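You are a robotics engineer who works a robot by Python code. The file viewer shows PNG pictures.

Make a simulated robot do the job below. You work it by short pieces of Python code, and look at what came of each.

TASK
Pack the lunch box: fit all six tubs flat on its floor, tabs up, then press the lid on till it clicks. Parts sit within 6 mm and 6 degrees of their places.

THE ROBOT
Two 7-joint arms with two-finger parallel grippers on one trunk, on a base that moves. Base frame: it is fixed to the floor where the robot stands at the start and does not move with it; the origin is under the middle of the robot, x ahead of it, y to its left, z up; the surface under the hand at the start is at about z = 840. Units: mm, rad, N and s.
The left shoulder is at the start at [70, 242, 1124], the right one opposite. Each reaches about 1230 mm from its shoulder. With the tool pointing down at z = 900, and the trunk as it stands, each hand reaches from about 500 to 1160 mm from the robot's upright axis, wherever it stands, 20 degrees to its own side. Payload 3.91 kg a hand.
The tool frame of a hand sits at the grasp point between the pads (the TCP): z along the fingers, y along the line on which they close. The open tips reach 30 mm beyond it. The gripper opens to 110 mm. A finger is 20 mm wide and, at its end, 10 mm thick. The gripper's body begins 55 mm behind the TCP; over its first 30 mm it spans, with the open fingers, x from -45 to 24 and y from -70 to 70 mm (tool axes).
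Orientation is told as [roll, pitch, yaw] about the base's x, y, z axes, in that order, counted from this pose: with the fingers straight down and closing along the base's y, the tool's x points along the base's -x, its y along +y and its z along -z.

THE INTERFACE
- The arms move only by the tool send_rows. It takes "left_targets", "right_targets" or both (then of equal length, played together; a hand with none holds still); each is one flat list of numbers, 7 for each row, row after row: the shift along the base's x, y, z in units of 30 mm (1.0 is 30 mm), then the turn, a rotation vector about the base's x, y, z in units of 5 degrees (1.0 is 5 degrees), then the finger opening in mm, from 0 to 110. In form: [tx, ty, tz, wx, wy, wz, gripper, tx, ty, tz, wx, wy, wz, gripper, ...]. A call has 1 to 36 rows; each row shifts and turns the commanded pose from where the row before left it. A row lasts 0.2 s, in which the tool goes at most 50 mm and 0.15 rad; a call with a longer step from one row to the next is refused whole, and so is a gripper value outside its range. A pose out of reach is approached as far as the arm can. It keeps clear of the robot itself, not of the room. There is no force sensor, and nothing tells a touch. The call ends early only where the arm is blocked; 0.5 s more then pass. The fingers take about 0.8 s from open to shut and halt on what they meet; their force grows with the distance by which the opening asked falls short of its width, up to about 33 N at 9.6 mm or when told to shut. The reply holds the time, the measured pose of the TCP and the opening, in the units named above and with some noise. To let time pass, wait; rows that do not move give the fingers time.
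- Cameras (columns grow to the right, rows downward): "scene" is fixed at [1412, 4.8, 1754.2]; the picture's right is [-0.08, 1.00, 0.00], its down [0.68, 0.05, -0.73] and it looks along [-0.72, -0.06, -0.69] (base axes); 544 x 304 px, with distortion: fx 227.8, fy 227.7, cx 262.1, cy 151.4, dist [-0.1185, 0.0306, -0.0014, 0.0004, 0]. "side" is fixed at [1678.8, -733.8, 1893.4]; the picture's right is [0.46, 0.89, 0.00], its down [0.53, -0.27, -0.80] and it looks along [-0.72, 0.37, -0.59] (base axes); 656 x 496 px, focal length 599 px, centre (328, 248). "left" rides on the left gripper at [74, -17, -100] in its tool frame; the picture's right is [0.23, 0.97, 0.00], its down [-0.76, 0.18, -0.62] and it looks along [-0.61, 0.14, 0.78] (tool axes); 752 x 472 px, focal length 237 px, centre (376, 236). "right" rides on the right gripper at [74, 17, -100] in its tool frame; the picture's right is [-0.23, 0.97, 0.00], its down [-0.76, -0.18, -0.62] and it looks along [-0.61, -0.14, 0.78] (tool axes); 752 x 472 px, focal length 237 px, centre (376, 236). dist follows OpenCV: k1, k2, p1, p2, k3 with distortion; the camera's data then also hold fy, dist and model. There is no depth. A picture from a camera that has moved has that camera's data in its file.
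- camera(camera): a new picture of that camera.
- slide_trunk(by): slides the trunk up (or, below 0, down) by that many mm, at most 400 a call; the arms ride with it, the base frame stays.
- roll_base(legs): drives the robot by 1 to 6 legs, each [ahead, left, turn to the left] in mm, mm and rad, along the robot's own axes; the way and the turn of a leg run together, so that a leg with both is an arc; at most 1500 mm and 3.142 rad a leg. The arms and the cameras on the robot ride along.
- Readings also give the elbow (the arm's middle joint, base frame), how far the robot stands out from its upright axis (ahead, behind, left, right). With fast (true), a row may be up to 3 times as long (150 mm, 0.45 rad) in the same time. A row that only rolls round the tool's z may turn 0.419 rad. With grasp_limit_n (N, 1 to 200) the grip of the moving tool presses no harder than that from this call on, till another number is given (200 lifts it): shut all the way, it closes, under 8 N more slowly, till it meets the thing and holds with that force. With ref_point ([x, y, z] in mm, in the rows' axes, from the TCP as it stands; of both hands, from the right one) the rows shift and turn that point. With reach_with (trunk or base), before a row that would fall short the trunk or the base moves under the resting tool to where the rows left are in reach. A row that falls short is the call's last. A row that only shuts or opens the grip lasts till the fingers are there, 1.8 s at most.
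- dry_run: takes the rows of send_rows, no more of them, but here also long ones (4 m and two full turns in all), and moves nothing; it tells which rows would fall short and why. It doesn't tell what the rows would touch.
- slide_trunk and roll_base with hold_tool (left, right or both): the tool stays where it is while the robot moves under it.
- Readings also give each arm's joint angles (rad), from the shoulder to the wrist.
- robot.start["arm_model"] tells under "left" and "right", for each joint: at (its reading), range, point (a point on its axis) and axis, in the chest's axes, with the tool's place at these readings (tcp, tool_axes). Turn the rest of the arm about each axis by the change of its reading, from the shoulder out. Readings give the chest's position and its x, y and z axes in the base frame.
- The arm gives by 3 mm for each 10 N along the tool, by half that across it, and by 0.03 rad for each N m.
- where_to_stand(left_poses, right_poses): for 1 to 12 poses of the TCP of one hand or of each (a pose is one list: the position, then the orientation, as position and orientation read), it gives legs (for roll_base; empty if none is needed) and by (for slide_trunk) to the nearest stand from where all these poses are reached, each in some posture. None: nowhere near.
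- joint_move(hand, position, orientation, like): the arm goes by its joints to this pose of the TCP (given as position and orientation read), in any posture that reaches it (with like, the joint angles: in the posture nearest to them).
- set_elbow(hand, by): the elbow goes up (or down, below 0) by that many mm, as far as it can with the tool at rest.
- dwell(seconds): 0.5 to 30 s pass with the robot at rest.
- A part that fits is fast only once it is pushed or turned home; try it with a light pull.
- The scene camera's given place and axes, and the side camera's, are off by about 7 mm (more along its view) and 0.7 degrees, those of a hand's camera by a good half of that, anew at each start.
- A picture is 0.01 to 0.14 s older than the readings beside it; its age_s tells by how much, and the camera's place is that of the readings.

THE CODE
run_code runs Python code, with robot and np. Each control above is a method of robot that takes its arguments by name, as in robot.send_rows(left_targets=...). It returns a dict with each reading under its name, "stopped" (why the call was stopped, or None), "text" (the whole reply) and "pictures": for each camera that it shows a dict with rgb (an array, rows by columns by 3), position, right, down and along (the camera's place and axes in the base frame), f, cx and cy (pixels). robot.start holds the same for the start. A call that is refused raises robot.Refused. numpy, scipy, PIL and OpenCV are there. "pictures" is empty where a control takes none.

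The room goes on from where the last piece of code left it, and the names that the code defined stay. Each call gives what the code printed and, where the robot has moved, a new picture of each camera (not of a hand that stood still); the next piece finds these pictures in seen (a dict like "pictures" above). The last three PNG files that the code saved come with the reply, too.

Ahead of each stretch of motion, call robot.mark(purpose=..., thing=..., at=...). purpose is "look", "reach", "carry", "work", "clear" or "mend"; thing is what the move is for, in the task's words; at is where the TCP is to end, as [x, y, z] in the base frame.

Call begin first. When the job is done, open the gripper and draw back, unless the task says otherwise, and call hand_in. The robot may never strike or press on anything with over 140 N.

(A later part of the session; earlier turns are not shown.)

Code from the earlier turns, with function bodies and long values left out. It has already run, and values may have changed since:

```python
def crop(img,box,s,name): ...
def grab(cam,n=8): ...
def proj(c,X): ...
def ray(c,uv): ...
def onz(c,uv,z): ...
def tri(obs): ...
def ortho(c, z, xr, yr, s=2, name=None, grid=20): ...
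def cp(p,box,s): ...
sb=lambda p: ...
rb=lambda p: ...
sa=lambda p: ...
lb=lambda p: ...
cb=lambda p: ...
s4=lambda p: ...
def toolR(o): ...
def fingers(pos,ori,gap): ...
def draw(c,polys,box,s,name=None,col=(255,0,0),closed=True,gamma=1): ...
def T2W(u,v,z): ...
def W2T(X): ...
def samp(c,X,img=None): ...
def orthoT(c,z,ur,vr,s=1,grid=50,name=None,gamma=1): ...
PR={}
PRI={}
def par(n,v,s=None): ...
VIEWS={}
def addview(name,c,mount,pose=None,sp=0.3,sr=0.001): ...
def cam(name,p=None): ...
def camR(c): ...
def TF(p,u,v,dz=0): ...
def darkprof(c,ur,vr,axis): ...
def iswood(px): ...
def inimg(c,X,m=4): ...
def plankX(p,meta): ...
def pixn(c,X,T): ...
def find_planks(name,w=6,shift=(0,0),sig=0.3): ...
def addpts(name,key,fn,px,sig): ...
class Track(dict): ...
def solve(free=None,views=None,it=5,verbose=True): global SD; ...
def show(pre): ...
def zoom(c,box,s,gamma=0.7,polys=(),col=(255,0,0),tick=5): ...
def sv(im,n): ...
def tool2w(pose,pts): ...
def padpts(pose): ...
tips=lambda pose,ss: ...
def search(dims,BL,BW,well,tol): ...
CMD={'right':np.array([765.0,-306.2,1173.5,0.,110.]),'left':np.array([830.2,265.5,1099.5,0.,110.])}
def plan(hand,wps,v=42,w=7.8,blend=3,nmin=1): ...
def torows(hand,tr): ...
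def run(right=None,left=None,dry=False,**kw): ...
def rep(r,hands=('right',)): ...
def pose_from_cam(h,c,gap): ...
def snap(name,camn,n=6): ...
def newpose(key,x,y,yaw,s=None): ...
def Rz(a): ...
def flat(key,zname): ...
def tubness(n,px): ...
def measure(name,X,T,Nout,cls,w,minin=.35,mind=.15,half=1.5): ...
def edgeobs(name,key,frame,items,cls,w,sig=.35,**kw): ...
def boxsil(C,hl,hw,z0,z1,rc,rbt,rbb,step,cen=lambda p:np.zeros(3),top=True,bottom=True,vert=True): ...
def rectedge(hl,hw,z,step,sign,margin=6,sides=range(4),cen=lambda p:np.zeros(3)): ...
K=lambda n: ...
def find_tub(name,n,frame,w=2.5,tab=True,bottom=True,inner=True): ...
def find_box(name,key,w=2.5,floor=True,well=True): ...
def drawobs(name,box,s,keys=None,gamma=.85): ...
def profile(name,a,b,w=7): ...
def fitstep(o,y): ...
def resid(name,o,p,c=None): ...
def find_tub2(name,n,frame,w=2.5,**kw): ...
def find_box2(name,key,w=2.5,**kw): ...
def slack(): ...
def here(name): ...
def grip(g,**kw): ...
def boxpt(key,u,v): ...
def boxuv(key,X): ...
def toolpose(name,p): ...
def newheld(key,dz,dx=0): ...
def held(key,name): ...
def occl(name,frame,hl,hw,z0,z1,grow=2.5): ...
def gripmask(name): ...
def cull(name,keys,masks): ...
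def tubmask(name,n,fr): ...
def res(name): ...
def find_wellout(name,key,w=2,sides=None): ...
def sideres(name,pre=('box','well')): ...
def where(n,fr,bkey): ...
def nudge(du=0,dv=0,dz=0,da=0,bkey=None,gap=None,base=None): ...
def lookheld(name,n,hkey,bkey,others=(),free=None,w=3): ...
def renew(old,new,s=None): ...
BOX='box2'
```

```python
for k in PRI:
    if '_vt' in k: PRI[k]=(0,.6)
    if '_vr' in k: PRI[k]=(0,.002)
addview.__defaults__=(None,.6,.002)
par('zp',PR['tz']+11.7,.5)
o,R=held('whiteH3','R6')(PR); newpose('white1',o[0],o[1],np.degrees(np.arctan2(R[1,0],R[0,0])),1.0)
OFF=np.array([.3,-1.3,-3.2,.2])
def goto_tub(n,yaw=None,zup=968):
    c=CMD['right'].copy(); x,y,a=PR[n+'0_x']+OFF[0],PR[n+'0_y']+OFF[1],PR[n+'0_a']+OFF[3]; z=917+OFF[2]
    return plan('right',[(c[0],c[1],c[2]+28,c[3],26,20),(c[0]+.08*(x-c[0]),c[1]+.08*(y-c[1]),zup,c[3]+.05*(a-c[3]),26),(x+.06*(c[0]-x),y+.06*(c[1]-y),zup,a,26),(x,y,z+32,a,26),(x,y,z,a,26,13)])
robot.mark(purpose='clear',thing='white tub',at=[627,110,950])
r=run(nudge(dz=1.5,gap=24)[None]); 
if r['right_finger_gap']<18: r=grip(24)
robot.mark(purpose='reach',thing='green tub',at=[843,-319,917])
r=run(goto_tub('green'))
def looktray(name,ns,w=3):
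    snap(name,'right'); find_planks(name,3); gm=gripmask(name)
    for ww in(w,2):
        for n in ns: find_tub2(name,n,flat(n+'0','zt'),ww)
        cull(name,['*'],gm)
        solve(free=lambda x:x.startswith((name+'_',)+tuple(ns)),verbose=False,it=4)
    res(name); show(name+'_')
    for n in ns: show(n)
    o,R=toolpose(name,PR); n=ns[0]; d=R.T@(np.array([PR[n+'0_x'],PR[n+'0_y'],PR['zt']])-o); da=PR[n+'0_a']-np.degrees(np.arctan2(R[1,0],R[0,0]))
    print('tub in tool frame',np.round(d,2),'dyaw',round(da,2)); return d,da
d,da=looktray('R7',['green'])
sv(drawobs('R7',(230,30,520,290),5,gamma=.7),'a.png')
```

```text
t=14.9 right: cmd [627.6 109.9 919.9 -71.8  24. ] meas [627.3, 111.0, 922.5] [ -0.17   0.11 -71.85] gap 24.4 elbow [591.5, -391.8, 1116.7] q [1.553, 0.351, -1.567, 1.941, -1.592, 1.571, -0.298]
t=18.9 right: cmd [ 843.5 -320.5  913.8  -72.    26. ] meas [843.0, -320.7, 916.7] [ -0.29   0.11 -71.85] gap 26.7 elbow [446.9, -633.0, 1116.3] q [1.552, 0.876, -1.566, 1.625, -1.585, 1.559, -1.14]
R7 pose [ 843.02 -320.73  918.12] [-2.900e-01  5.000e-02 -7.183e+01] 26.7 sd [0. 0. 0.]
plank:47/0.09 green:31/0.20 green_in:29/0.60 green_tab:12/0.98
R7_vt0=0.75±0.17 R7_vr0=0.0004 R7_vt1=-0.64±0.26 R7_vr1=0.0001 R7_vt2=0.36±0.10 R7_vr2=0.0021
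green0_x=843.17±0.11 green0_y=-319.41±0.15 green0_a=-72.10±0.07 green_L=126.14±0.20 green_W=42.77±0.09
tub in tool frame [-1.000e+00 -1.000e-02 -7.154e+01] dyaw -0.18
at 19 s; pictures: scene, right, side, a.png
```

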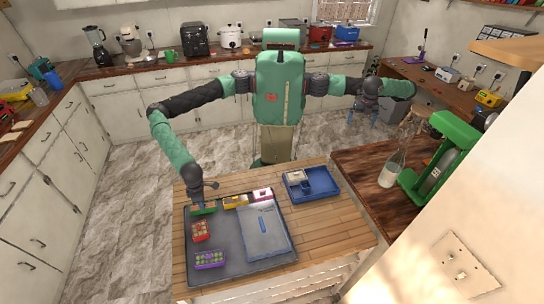

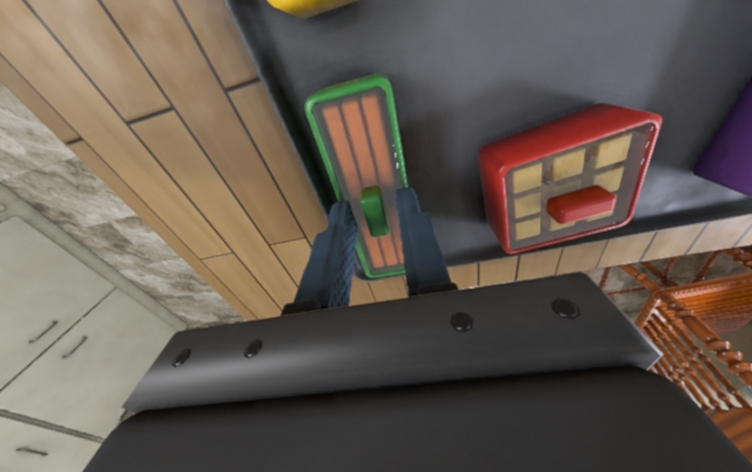

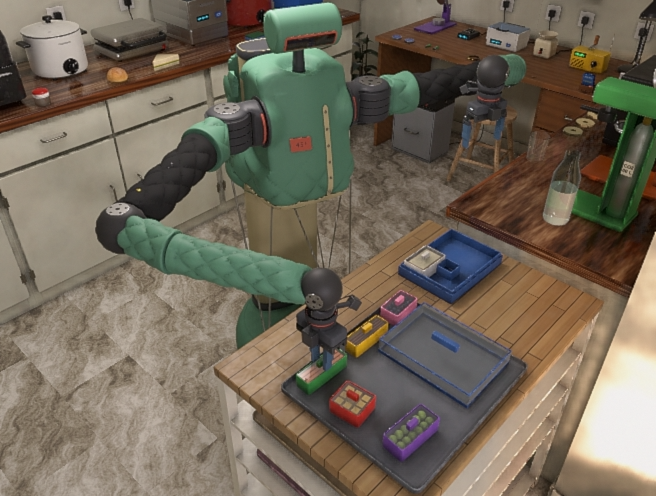

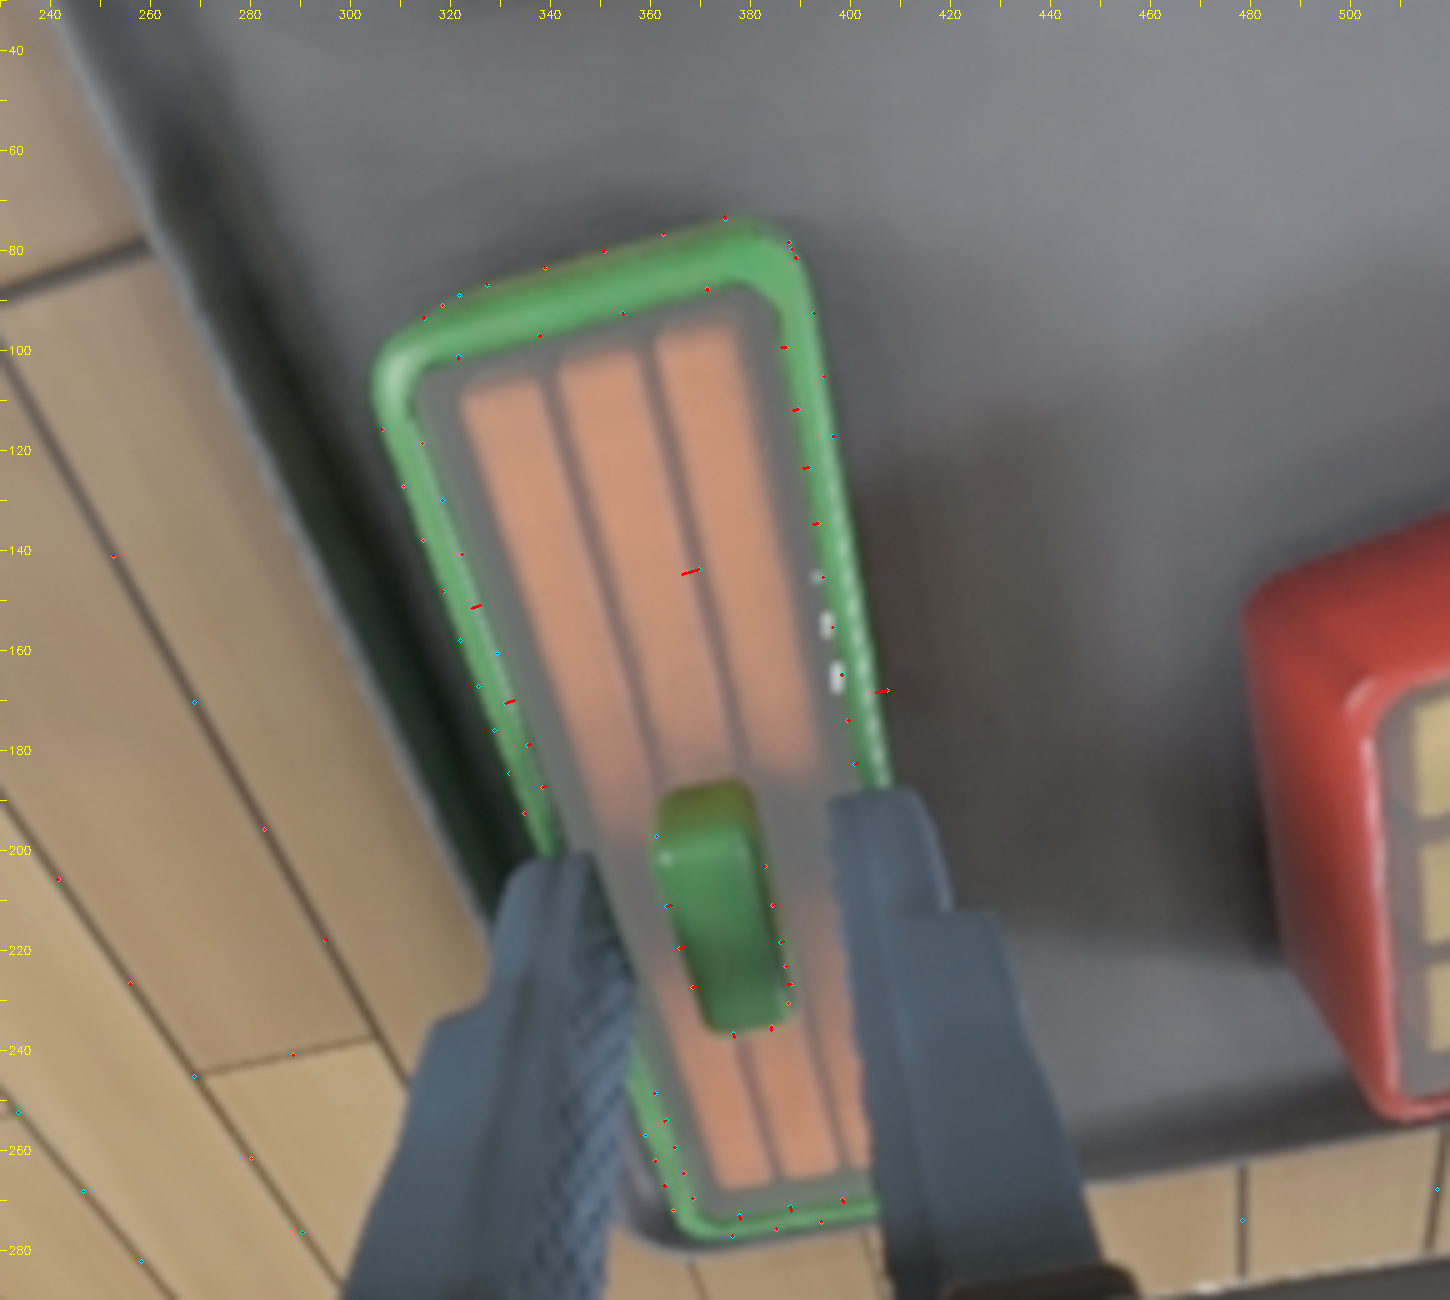

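```python
def carry(n,u,v,yaw,d,da,zb=54,zc=992):
    P_=boxpt(BOX,u,v)-Rz(yaw)@np.array([d[0],0,0]); z=PR['tz']+zb-d[2]; c=CMD['right'].copy(); x,y,ya=P_[0]+OFF[0],P_[1]+OFF[1],yaw+OFF[3]
    robot.mark(purpose='carry',thing=n+' tub',at=[round(P_[0]),round(P_[1]),round(z)])
    e=np.array([x-c[0],y-c[1]]); e/=np.linalg.norm(e)
    return plan('right',[(c[0],c[1],c[2]+52,c[3],0,25),(c[0]+30*e[0],c[1]+30*e[1],zc,c[3]+.07*(ya-c[3]),0),(x-8*e[0],y-8*e[1],zc,ya,0),(x,y,zc-10,ya,0,16),(x,y,z+OFF[2],ya,0,10)])
r=grip(0)
OFF=np.array([.3,-1.3,-3.2,.2])
if 9<r['right_finger_gap']<13:
    r=run(carry('green',167.4,24,PR[BOX+'_a']-180,d,da)); newheld('greenH',d[2],d[0]); renew('box2','box3',.5); BOX='box3'
    lookheld('R8','green','greenH',BOX,[('white','white1')]); where('white',flat('white1','zp'),BOX)
    sv(drawobs('R8',(230,0,640,290),4,gamma=.65),'a.png')
```

```text
t=19.7 right: cmd [ 843.5 -320.5  913.8  -72.     0. ] meas [841.8, -320.9, 916.3] [-3.400e-01 -6.000e-02 -7.214e+01] gap 11.2 elbow [444.1, -634.2, 1118.9] q [1.552, 0.876, -1.566, 1.627, -1.587, 1.56, -1.133]
t=24.5 right: cmd [580.4 214.4 962.3 -71.7   0. ] meas [578.9, 214.3, 964.6] [ -0.23  -0.11 -71.62] gap 0.0 elbow [611.0, -287.6, 1150.4] q [1.614, 0.154, -1.546, 1.874, -1.524, 1.587, -0.171]
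R8 pose [579.23 215.42 964.69] [ -0.21  -0.25 -71.67] 0.0 sd [0. 0. 0.]
plank:43/0.09 box_out:40/0.24 box_in:43/0.39 well_in:24/0.49 well_out:13/0.08 white:13/0.13 white_in:15/0.17
greenH_dx=-1.00 greenH_dy=0.0000 greenH_dz=-71.54 greenH_rx=0.0000 greenH_ry=0.0000 greenH_rz=0.0000
R8_vt0=0.42±0.25 R8_vr0=0.0012 R8_vt1=0.51±0.18 R8_vr1=-0.0009 R8_vt2=-0.35±0.13 R8_vr2=-0.0001
box3_x=651.05±0.12 box3_y=185.70±0.12 box3_a=108.14±0.05
green: centre u,v,z [167.05  22.8   53.66] angle 0.16 u [103.9 230.2] v [ 1.2 44.4] z [53.4 53.9] top centre [167.17  22.96]
white: centre u,v,z [51.54 35.28 11.7 ] angle 0.54 u [ -0.2 103.3] v [-0.6 71.2] z [11.7 11.7] top centre [51.54 35.28]
at 25 s; pictures: scene, right, side, a.png
```

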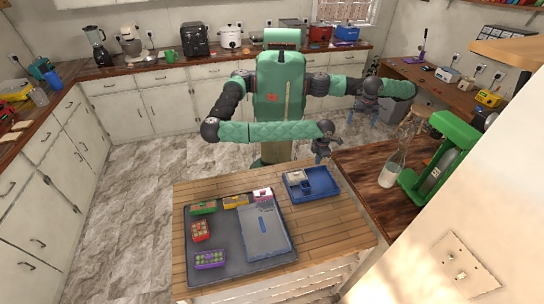

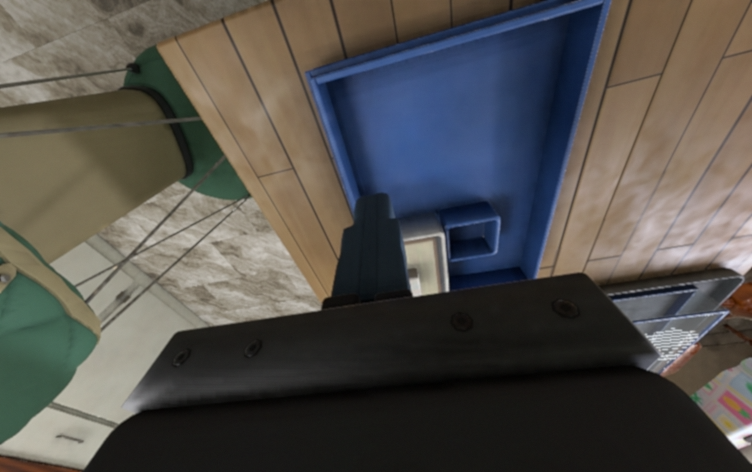

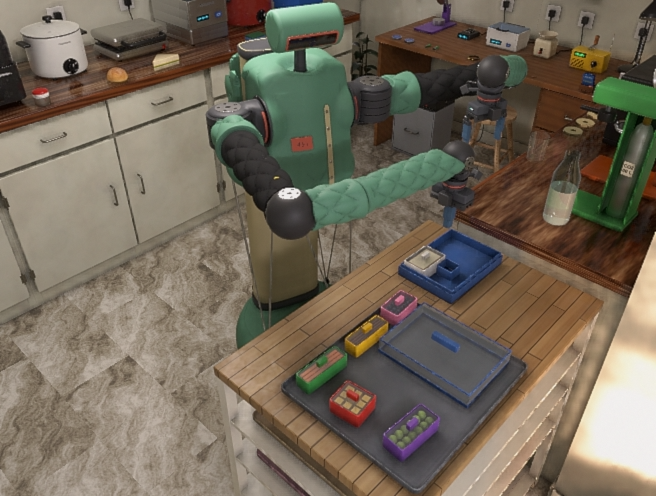

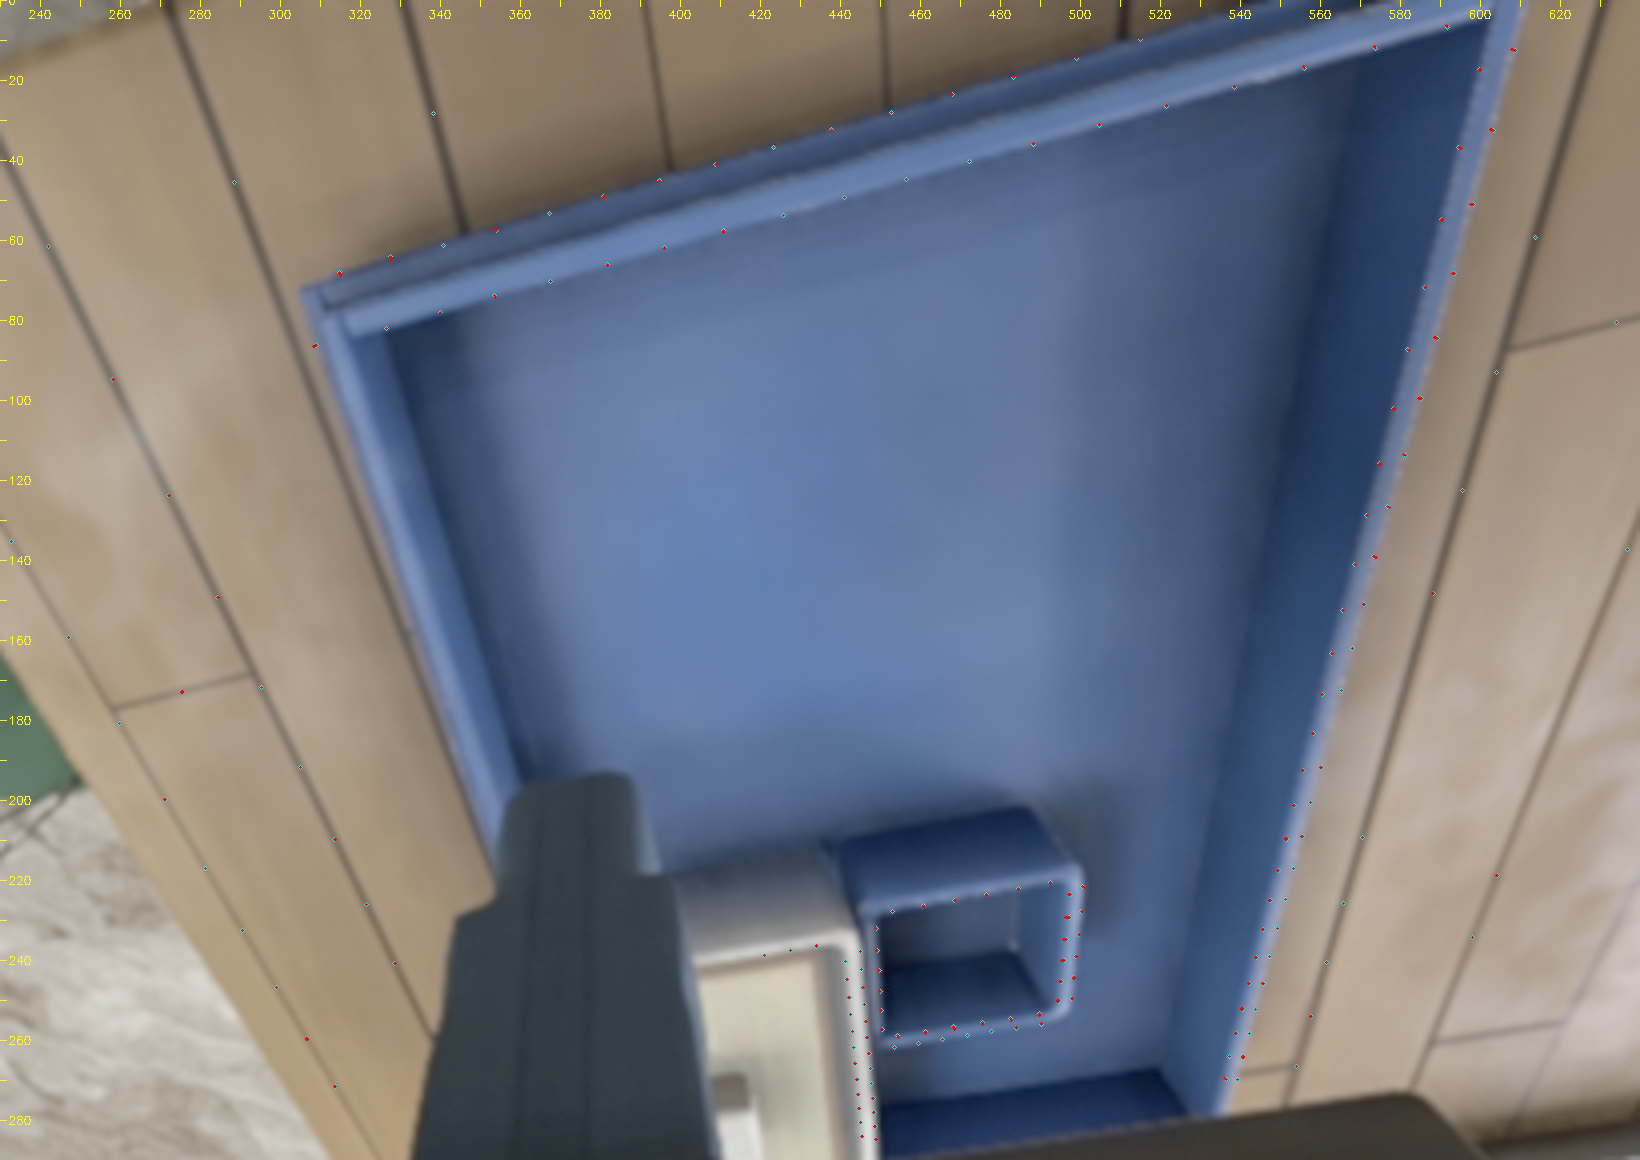

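```python
snap('S2','side',8); snap('SC2','scene',8); snap('L2','left',6)
a=zoom(cam('S'),(280,320,400,430),7,tick=10); b=zoom(cam('S2'),(280,320,400,430),7,tick=10)
sv(np.hstack([a,b]),'a.png')
print(find_planks('S2',3)); newpose('green0b',PR['green0_x'],PR['green0_y'],PR['green0_a'])
for w in(3,1.5): find_tub2('S2','green',flat('green0b','zt'),w); solve(free=lambda x:x.startswith('green0b'),verbose=False)
res('S2'); show('green0')
sv(np.hstack([zoom(cam('R2'),(335,170,425,260),9,gamma=.7),zoom(cam('R7'),(335,170,425,260),9,gamma=.7)]),'b.png')
```

```text
L2 pose [ 428.25  430.12 1112.08] [-0.01  0.01  0.11] 110.0 sd [0. 0. 0.]
(272, 16)
plank:272/0.12 green:35/0.26
green0_x=843.17 green0_y=-319.41 green0_a=-72.10 green0b_x=842.46±0.51 green0b_y=-318.82±0.64 green0b_a=-73.09±0.66
at 25 s; pictures: a.png, b.png
```

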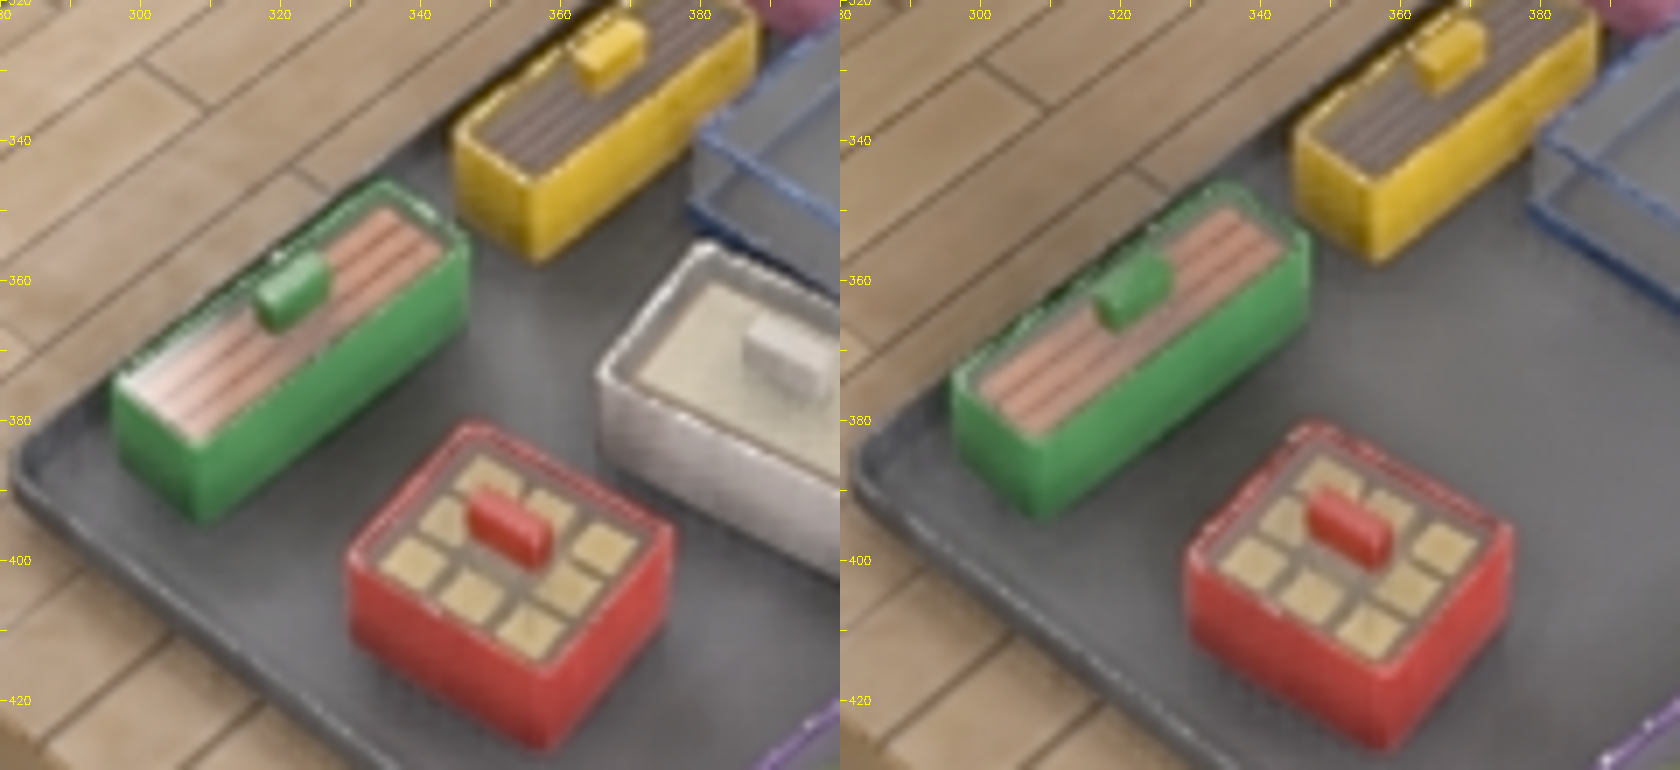

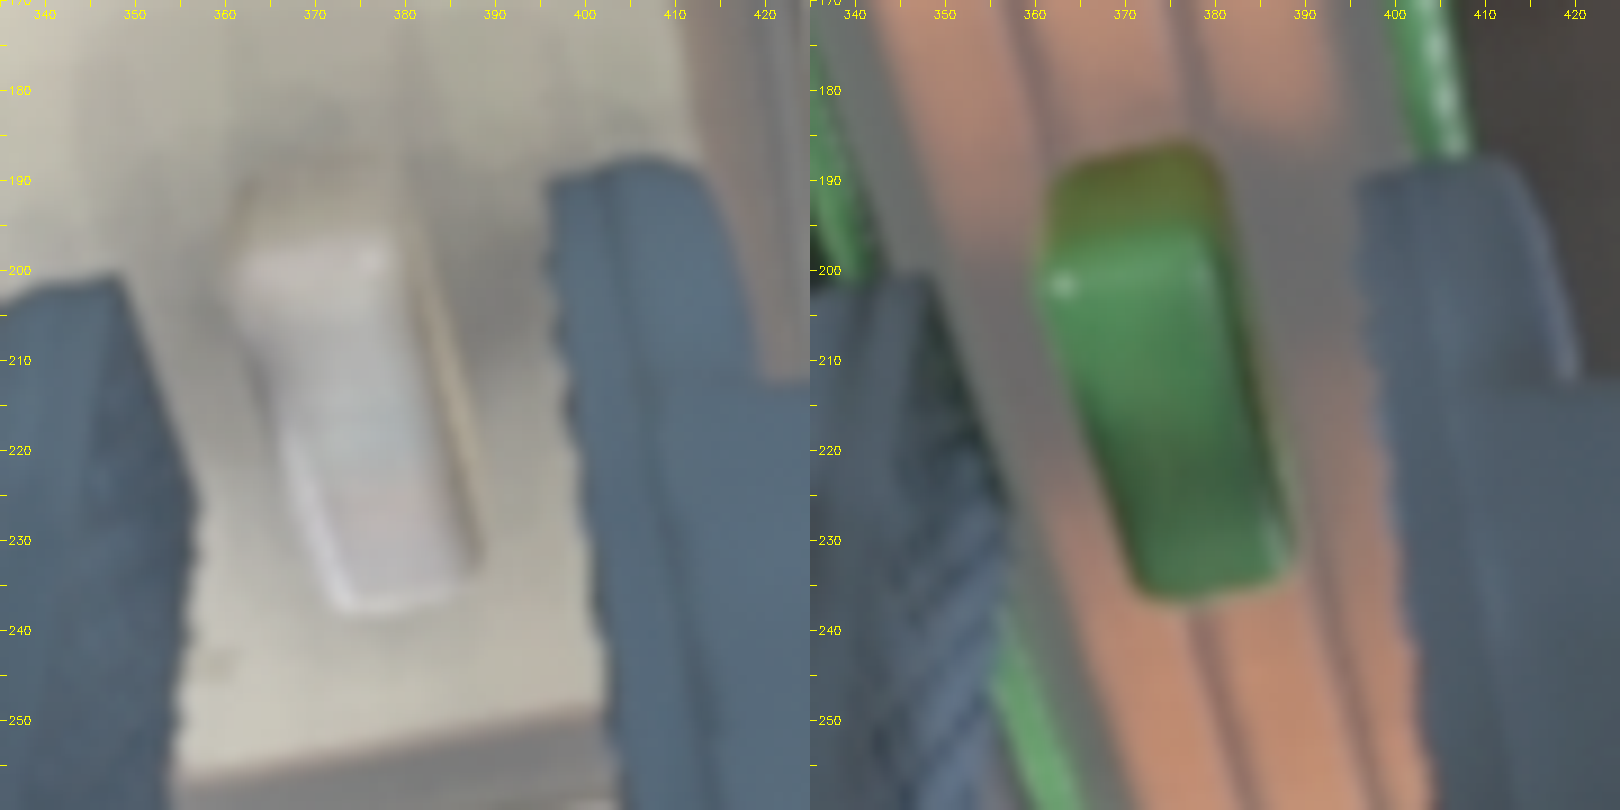

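```python
par('tabr',2,1.5); par('tabz',0,1.5)
def find_tab(name,n,frame,w=2.5):
    o,R=frame(PR); C=R.T@(cam(name)['position']-o)
    return edgeobs(name,n+'_tab',frame,boxsil(C,lambda p:p['tabL']/2,lambda p:p['tabW']/2,lambda p:p['H']+p['tabz'],lambda p:p['H']+p['tabH'],K('tabr'),K('tabr'),lambda p:0,3),n,w,sig=.3)
find_tub2('R7','red',flat('red0','zt'),3)
for w in(3,2,2):
    for v,n in(('R7','red'),('R2','red'),('R1','red'),('R7','green'),('L1','pink'),('R0','pink'),('R0','yellow')): find_tab(v,n,flat(n+'0','zt'),w)
    cull('R7',['*'],gripmask('R7'))
    solve(free=lambda x:x.startswith('tab'),verbose=False)
show('tab'); sideres('R7',('red_tab','green_tab')); sideres('R2',('red_tab',)); sideres('L1',('pink_tab',))
sv(np.hstack([drawobs('R7',(535,170,630,240),9,gamma=.7),drawobs('R2',(125,160,220,230),9,gamma=.7)]),'a.png')
```

```text
tabL=26.73±0.13 tabW=10.40±0.12 tabH=15.17±0.13 tabr=0.36±0.26 tabz=1.52±0.10
  R7 green_tab {0: (1, 0.73), 1: (2, 0.08), 2: (6, 0.83), 4: (1, 0.95), 5: (4, -0.2)}
  R7 red_tab {1: (1, 2.21), 2: (7, 1.05), 3: (2, 0.4), 4: (3, -0.36), 5: (7, 0.46)}
  R2 red_tab {0: (2, 0.55), 1: (3, 0.28), 2: (7, -0.25), 3: (2, 0.42), 4: (3, -0.45), 5: (7, -0.45)}
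  L1 pink_tab {1: (6, 1.31), 2: (3, -0.26), 3: (2, -0.63), 4: (7, -0.21), 5: (3, 0.17)}
at 25 s; pictures: a.png
```

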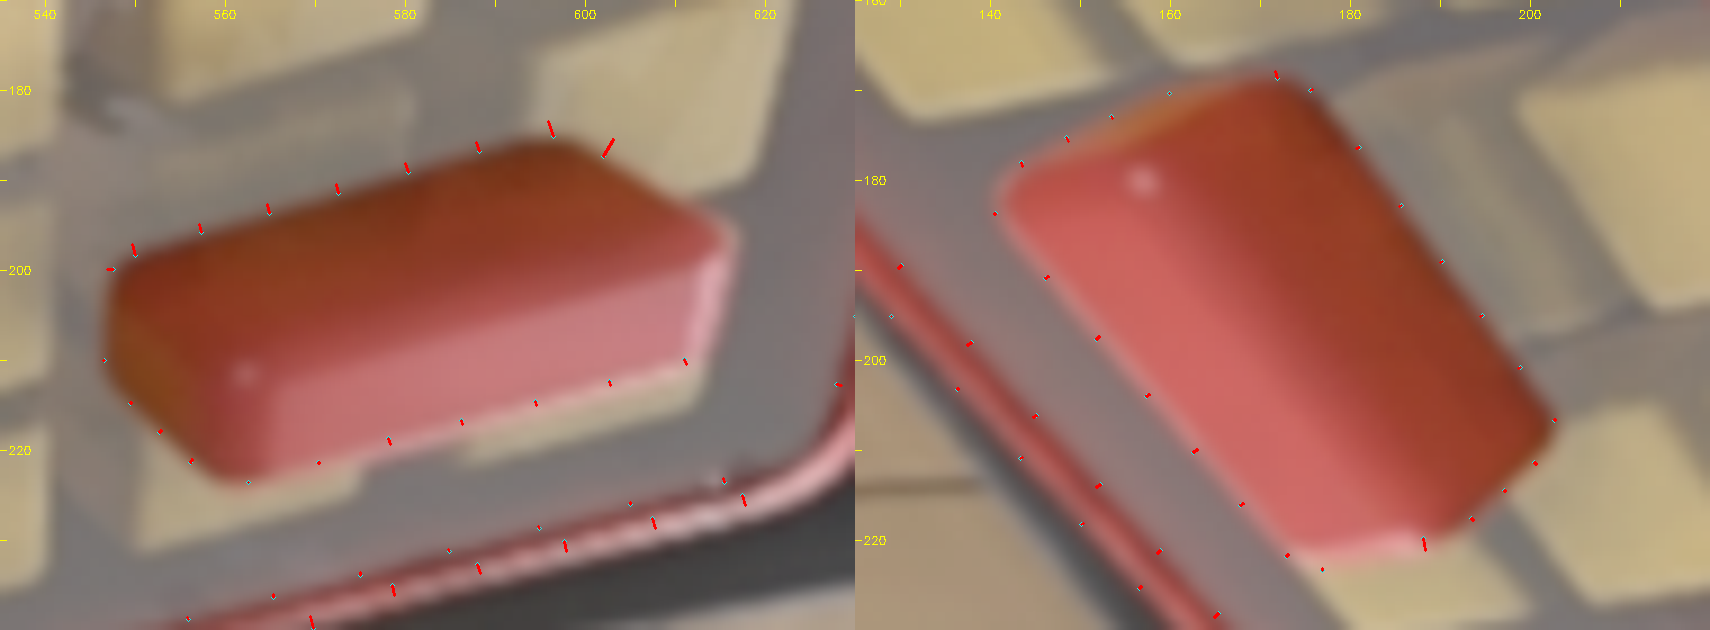

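```python
for k in [k for k in VIEWS['R7']['obs'] if k.startswith('red')]: del VIEWS['R7']['obs'][k]
# the tub shifted a little: keep its old views under the old pose, and start a new one
renew('green0b','green0c',1.5)
x,y,a=PR['green0c_x']+OFF[0]+.4,PR['green0c_y']+OFF[1]+.6,PR['green0c_a']+OFF[3]+.3; z=915.3+OFF[2]; c=CMD['right']
robot.mark(purpose='mend',thing='green tub',at=[843,-319,915])
r=run(plan('right',[(c[0]+.1*(x-c[0]),c[1]+.1*(y-c[1]),970,c[3],26),(x+.06*(c[0]-x),y+.06*(c[1]-y),968,a,26),(x,y,z+32,a,26),(x,y,z,a,26,13)]))
def looktray(name,n,key=None,w=3):
    key=key or n+'0'; snap(name,'right'); find_planks(name,3); gm=gripmask(name); fr=flat(key,'zt')
    for ww in(w,2):
        find_tub2(name,n,fr,ww,tab=False); cull(name,['*'],gm); cull(name,['plank'],[tubmask(name,n,fr)])
        solve(free=lambda x:x.startswith((name+'_',key+'_',n+'_')),verbose=False,it=4)
    res(name); show(name+'_'); show(key+'_'); show(n+'_')
    o,R=toolpose(name,PR); d=R.T@(fr(PR)[0]-o); da=PR[key+'_a']-np.degrees(np.arctan2(R[1,0],R[0,0]))
    print('tub in tool frame',np.round(d,2).tolist(),'dyaw',round(da,2),'tips above tub',round(-d[2]-PR['H']-PR['fz'],1)); return d,da
d,da=looktray('R9','green','green0c')
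```

```text
t=29.3 right: cmd [ 843.2 -319.5  912.1  -72.6   26. ] meas [841.9, -318.5, 914.3] [ 0.000e+00  6.000e-02 -7.254e+01] gap 25.3 elbow [442.8, -632.5, 1113.8] q [1.55, 0.878, -1.56, 1.632, -1.588, 1.559, -1.122]
R9 pose [ 842.39 -319.06  914.46] [-6.000e-02 -1.100e-01 -7.258e+01] 25.3 sd [0. 0. 0.]
plank:44/0.09 green:28/0.23 green_in:29/0.73
R9_vt0=0.0951 R9_vr0=0.0001 R9_vt1=0.55±0.29 R9_vr1=0.0007 R9_vt2=-0.38±0.09 R9_vr2=0.0022
green0c_x=842.29±0.13 green0c_y=-318.71±0.17 green0c_a=-72.51±0.09
green_L=126.13±0.11 green_W=42.78±0.06
tub in tool frame [-0.75, -0.19, -69.23] dyaw 0.15 tips above tub 1.2
at 29 s; pictures: scene, right, side
```

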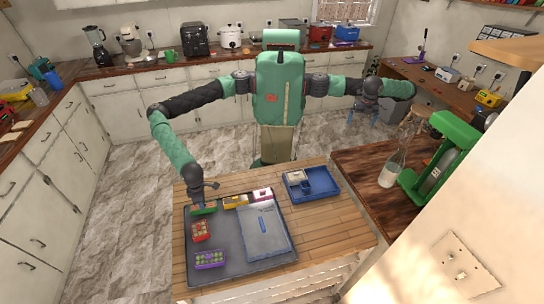

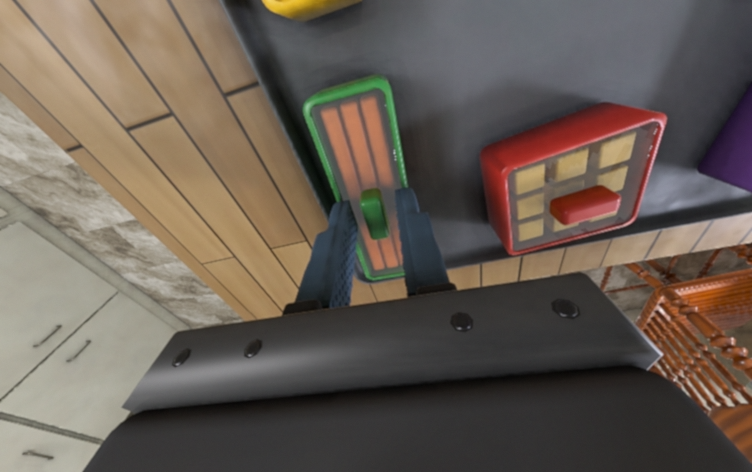

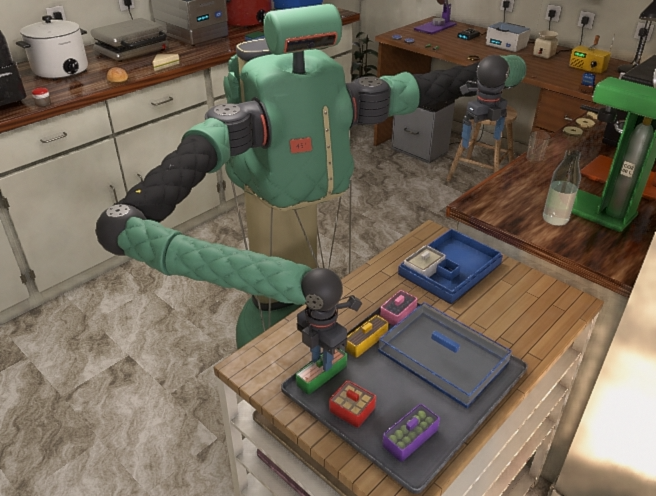

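```python
robot.mark(purpose='mend',thing='green tub',at=[843,-319,945])
r=grip(0)
c=CMD['right'].copy()
tr=np.vstack([c[None],plan('right',[(c[0],c[1],c[2]+30,c[3],0)],v=10)])
r=run(tr)
snap('R10','right'); newheld('greenH',d[2],d[0]); fr=held('greenH','R10')
for w in(3,2):
    find_planks('R10',3); find_tub2('R10','green',fr,w,tab=False); cull('R10',['*'],gripmask('R10')); cull('R10',['plank'],[tubmask('R10','green',fr)])
    solve(free=lambda x:x.startswith(('R10_','greenH')),views=['R10'],verbose=False)
res('R10'); show('greenH')
```

```text
t=29.9 right: cmd [ 843.2 -319.5  912.1  -72.6    0. ] meas [842.0, -318.7, 914.4] [ 0.000e+00  6.000e-02 -7.265e+01] gap 11.6 elbow [442.8, -632.5, 1113.8] q [1.55, 0.878, -1.56, 1.63, -1.588, 1.56, -1.122]
t=31.5 right: cmd [ 843.2 -319.5  942.1  -72.6    0. ] meas [842.1, -318.8, 942.8] [-1.100e-01  6.000e-02 -7.254e+01] gap 11.5 elbow [440.1, -634.1, 1128.2] q [1.578, 0.878, -1.553, 1.63, -1.569, 1.588, -1.122]
R10 pose [ 842.85 -319.52  944.38] [ -0.08  -0.2  -72.63] 11.5 sd [0. 0. 0.]
plank:53/0.08 green:28/0.37 green_in:26/0.83
greenH_dx=-0.45±0.12 greenH_dy=-0.26±0.17 greenH_dz=-69.28±0.20 greenH_rx=0.0038 greenH_ry=-0.0087 greenH_rz=0.0022
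at 31 s; pictures: scene, right, side
```

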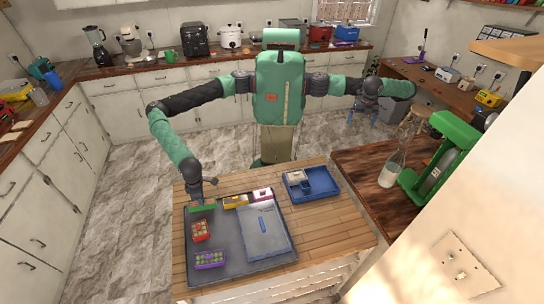

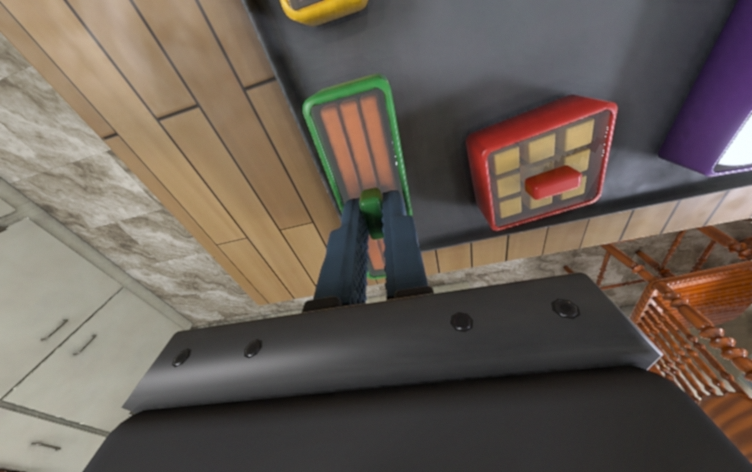

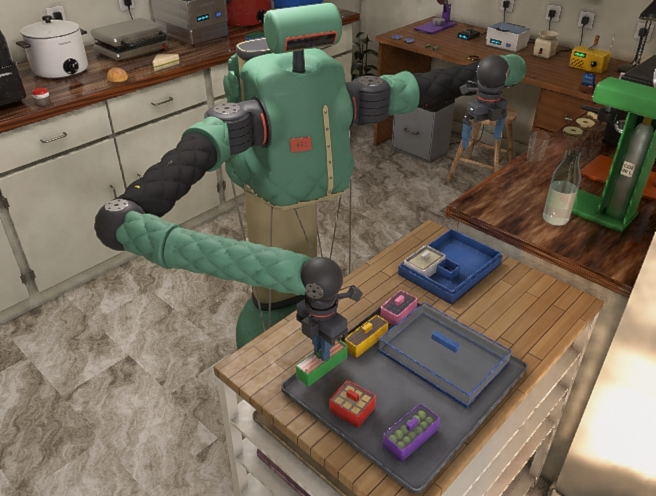

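```python
def carry(n,u,v,yaw,d,zb=54,zc=990,zl=None):
    P_=boxpt(BOX,u,v)-Rz(yaw)@np.array([d[0],d[1],0]); z=PR['tz']+zb-d[2]; c=CMD['right'].copy(); x,y,ya=P_[0]+OFF[0],P_[1]+OFF[1],yaw+OFF[3]
    robot.mark(purpose='carry',thing=n+' tub',at=[round(P_[0]),round(P_[1]),round(z)])
    e=np.array([x-c[0],y-c[1]]); e/=np.linalg.norm(e)
    return plan('right',[(c[0],c[1],968,c[3],0,20),(c[0]+30*e[0],c[1]+30*e[1],zc,c[3]+.07*(ya-c[3]),0,30),(x-8*e[0],y-8*e[1],zc,ya,0),(x,y,zc-10,ya,0,16),(x,y,z+OFF[2],ya,0,10)],v=38)
OFF=np.array([.8,-.8,-2.8,.1])
r=run(carry('green',167.4,24,PR[BOX+'_a']-180,[PR['greenH_dx'],PR['greenH_dy'],PR['greenH_dz']]))
if r['right_finger_gap']>8:
    renew('greenH','greenH2')
    lookheld('R11','green','greenH2',BOX,[('white','white1')]); where('white',flat('white1','zp'),BOX)
    sv(drawobs('R11',(230,0,640,290),4,gamma=.65),'a.png')
```

```text
t=36.2 right: cmd [581.2 215.6 960.5 -71.8   0. ] meas [579.3, 218.0, 961.3] [  0.    -0.23 -72.02] gap 11.5 elbow [608.7, -286.3, 1152.8] q [1.614, 0.15, -1.55, 1.873, -1.527, 1.585, -0.161]
R11 pose [579.82 217.17 963.01] [ -0.13  -0.29 -72.1 ] 11.5 sd [0. 0. 0.]
plank:40/0.09 green:29/0.32 green_in:26/0.72 box_out:46/0.22 box_in:41/0.37 well_in:24/0.59 well_out:13/0.11 white:14/0.12 white_in:13/0.20
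greenH2_dx=0.37±0.09 greenH2_dy=-0.17±0.18 greenH2_dz=-70.64±0.19 greenH2_rx=0.0090 greenH2_ry=-0.0247 greenH2_rz=-0.0009
R11_vt0=-0.10±0.15 R11_vr0=0.0008 R11_vt1=-0.33±0.16 R11_vr1=-0.0009 R11_vt2=-0.0427 R11_vr2=0.0008
box3_x=651.08±0.05 box3_y=185.69±0.04 box3_a=108.15±0.03
green: centre u,v,z [167.64  23.44  52.14] angle -0.38 u [104.5 230.8] v [ 1.6 45.2] z [50.2 54.1] top centre [168.73  23.19]
white: centre u,v,z [51.6  35.24 11.7 ] angle 0.43 u [-1.000e-01  1.033e+02] v [-0.6 71.1] z [11.7 11.7] top centre [51.6  35.24]
at 36 s; pictures: scene, right, side, a.png
```

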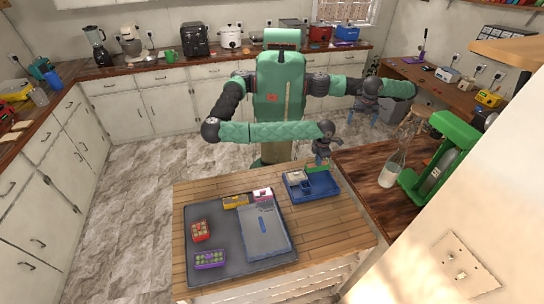

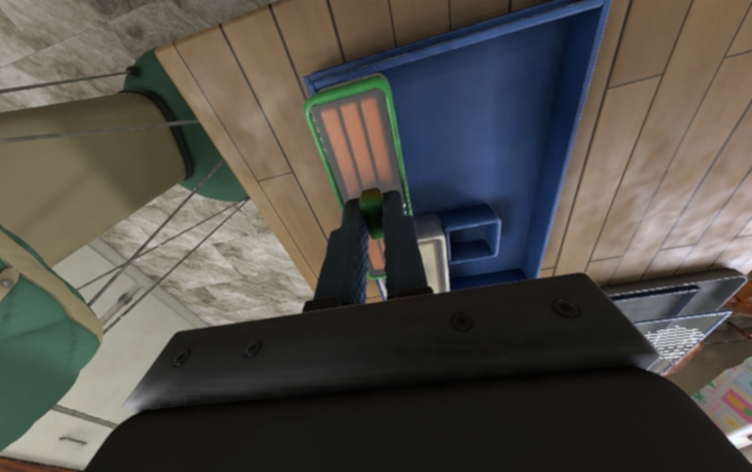

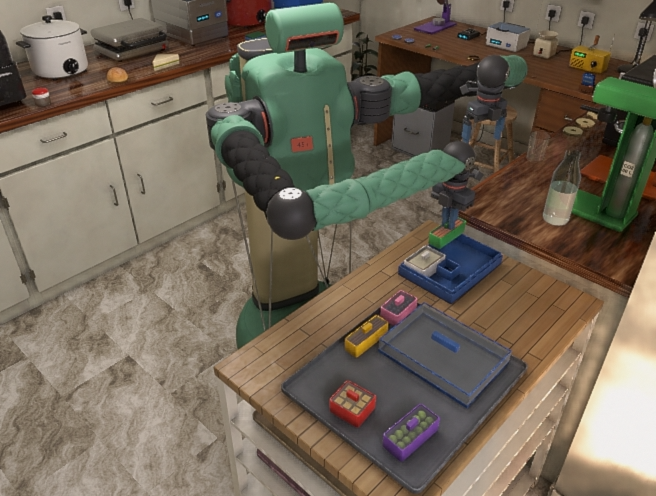

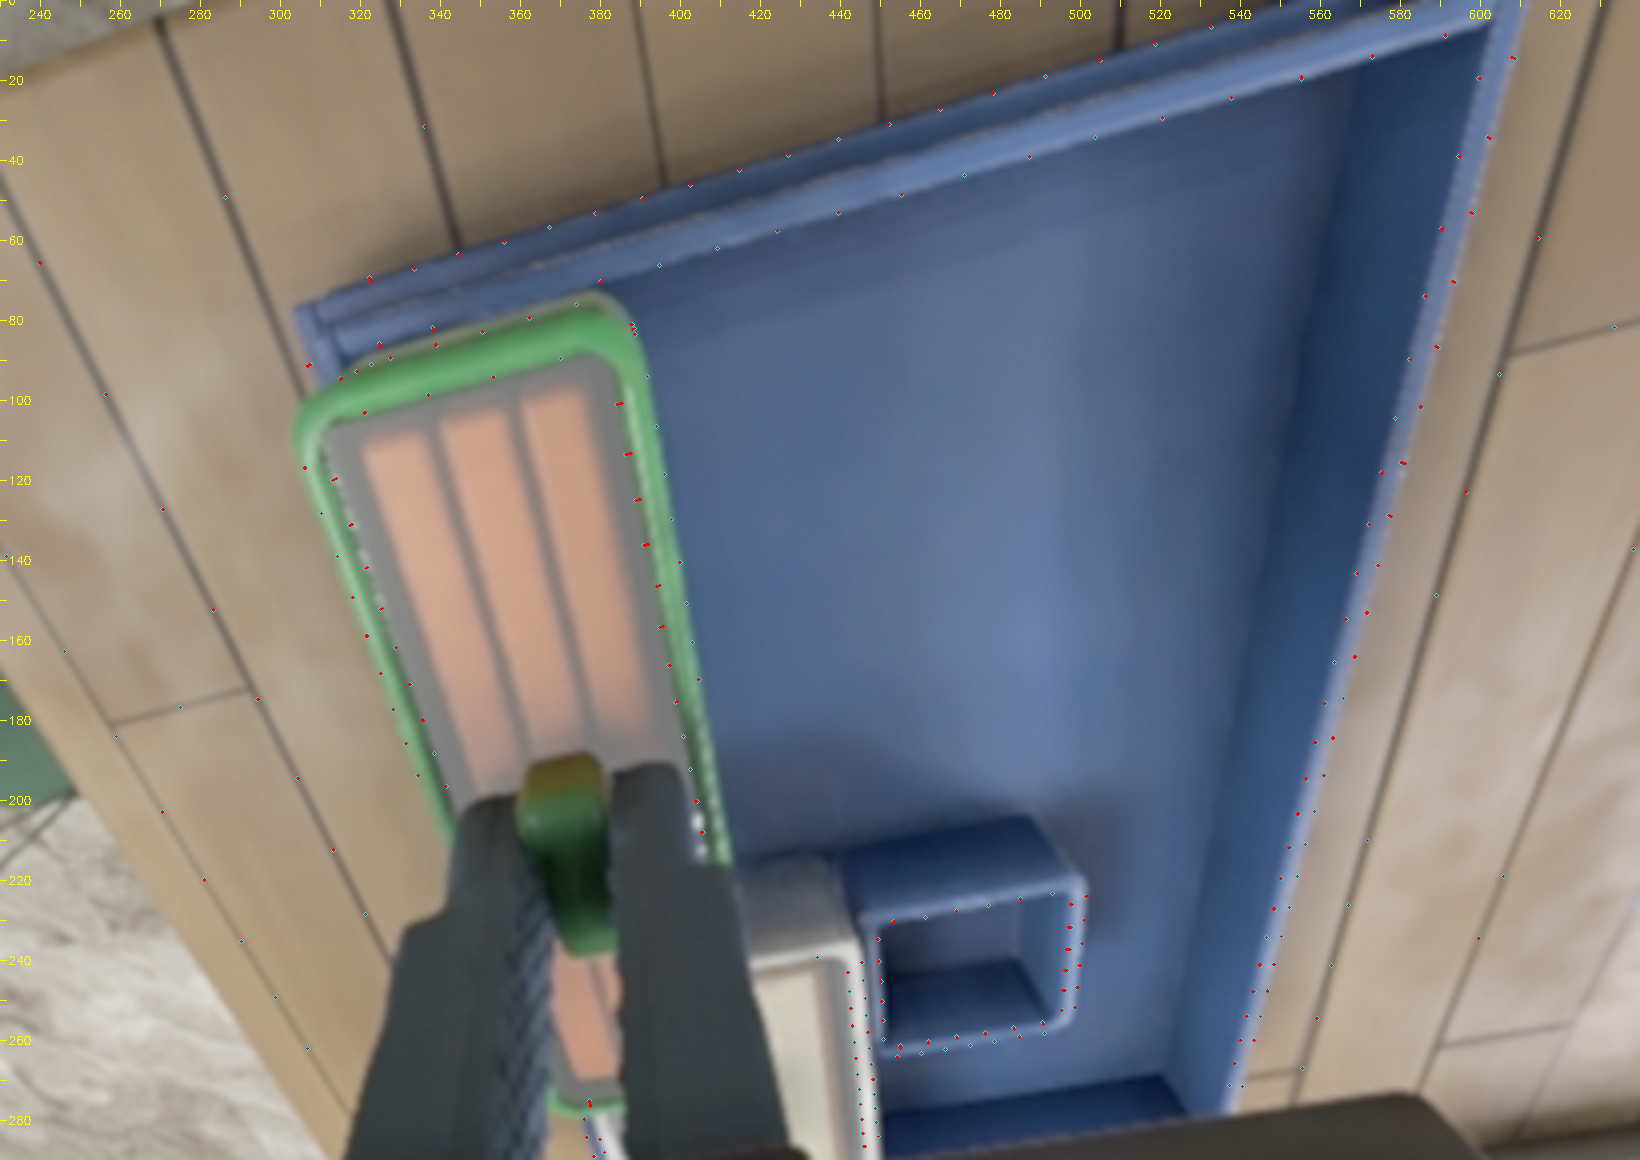

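```python
bx=(295,65,425,290)
sv(np.hstack([zoom(cam(n),bx,5,gamma=.65,tick=10) for n in('R9','R10','R11')]),'a.png')
def dropbottom(name,n,fr):
    ob=VIEWS[name]['obs'].get(n); o,R=fr(PR); ok=((ob['fn'](PR)-o)@R[:,2])>PR['H']-4
    ob['fn']=(lambda p,f=ob['fn'],ok=ok:f(p)[ok]); ob['px']=ob['px'][ok]; ob['n']=ob['n'][ok]; ob['ids']=ob['ids'][ok]; ob['sig']=ob['sig'][ok]; ob['bias']=(lambda p,f=ob['bias'],ok=ok:f(p)[ok])
for v,k in(('R10','greenH'),('R11','greenH2')):
    dropbottom(v,'green',held(k,v)); newheld(k,-69.23,-.75); solve(free=lambda x:x.startswith(k+'_'),views=[v],verbose=False); show(k+'_'); sideres(v,('green',))
sideres('R9',('green',))
where('green',held('greenH2','R11'),BOX)
```

```text
greenH_dx=-0.94±0.17 greenH_dy=-0.36±0.19 greenH_dz=-69.41±0.20 greenH_rx=0.0003 greenH_ry=-0.0005 greenH_rz=0.0024
  R10 green {0: (1, -0.12), 1: (5, 0.14), 5: (11, 0.06)}
  R10 green_in {0: (1, -0.99), 1: (12, 0.25), 2: (4, -0.0), 3: (9, 1.12)}
greenH2_dx=0.18±0.17 greenH2_dy=-0.37±0.20 greenH2_dz=-70.76±0.20 greenH2_rx=0.0024 greenH2_ry=-0.0205 greenH2_rz=0.0002
  R11 green {0: (1, -0.19), 1: (8, 0.01), 5: (9, 0.28)}
  R11 green_in {0: (1, -1.19), 1: (12, -0.57), 2: (4, 0.03), 3: (9, 0.16)}
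  R9 green {0: (3, -0.15), 1: (5, -1.84), 2: (3, -0.04), 3: (4, 0.57), 4: (3, -0.05), 5: (10, -0.03)}
  R9 green_in {0: (3, -1.03), 1: (8, -0.0), 2: (4, 0.62), 3: (14, 0.02)}
green: centre u,v,z [167.83  23.25  52.02] angle -0.31 u [104.7 231. ] v [ 1.5 45. ] z [50.5 53.6] top centre [168.76  23.24]
at 36 s; pictures: a.png
```

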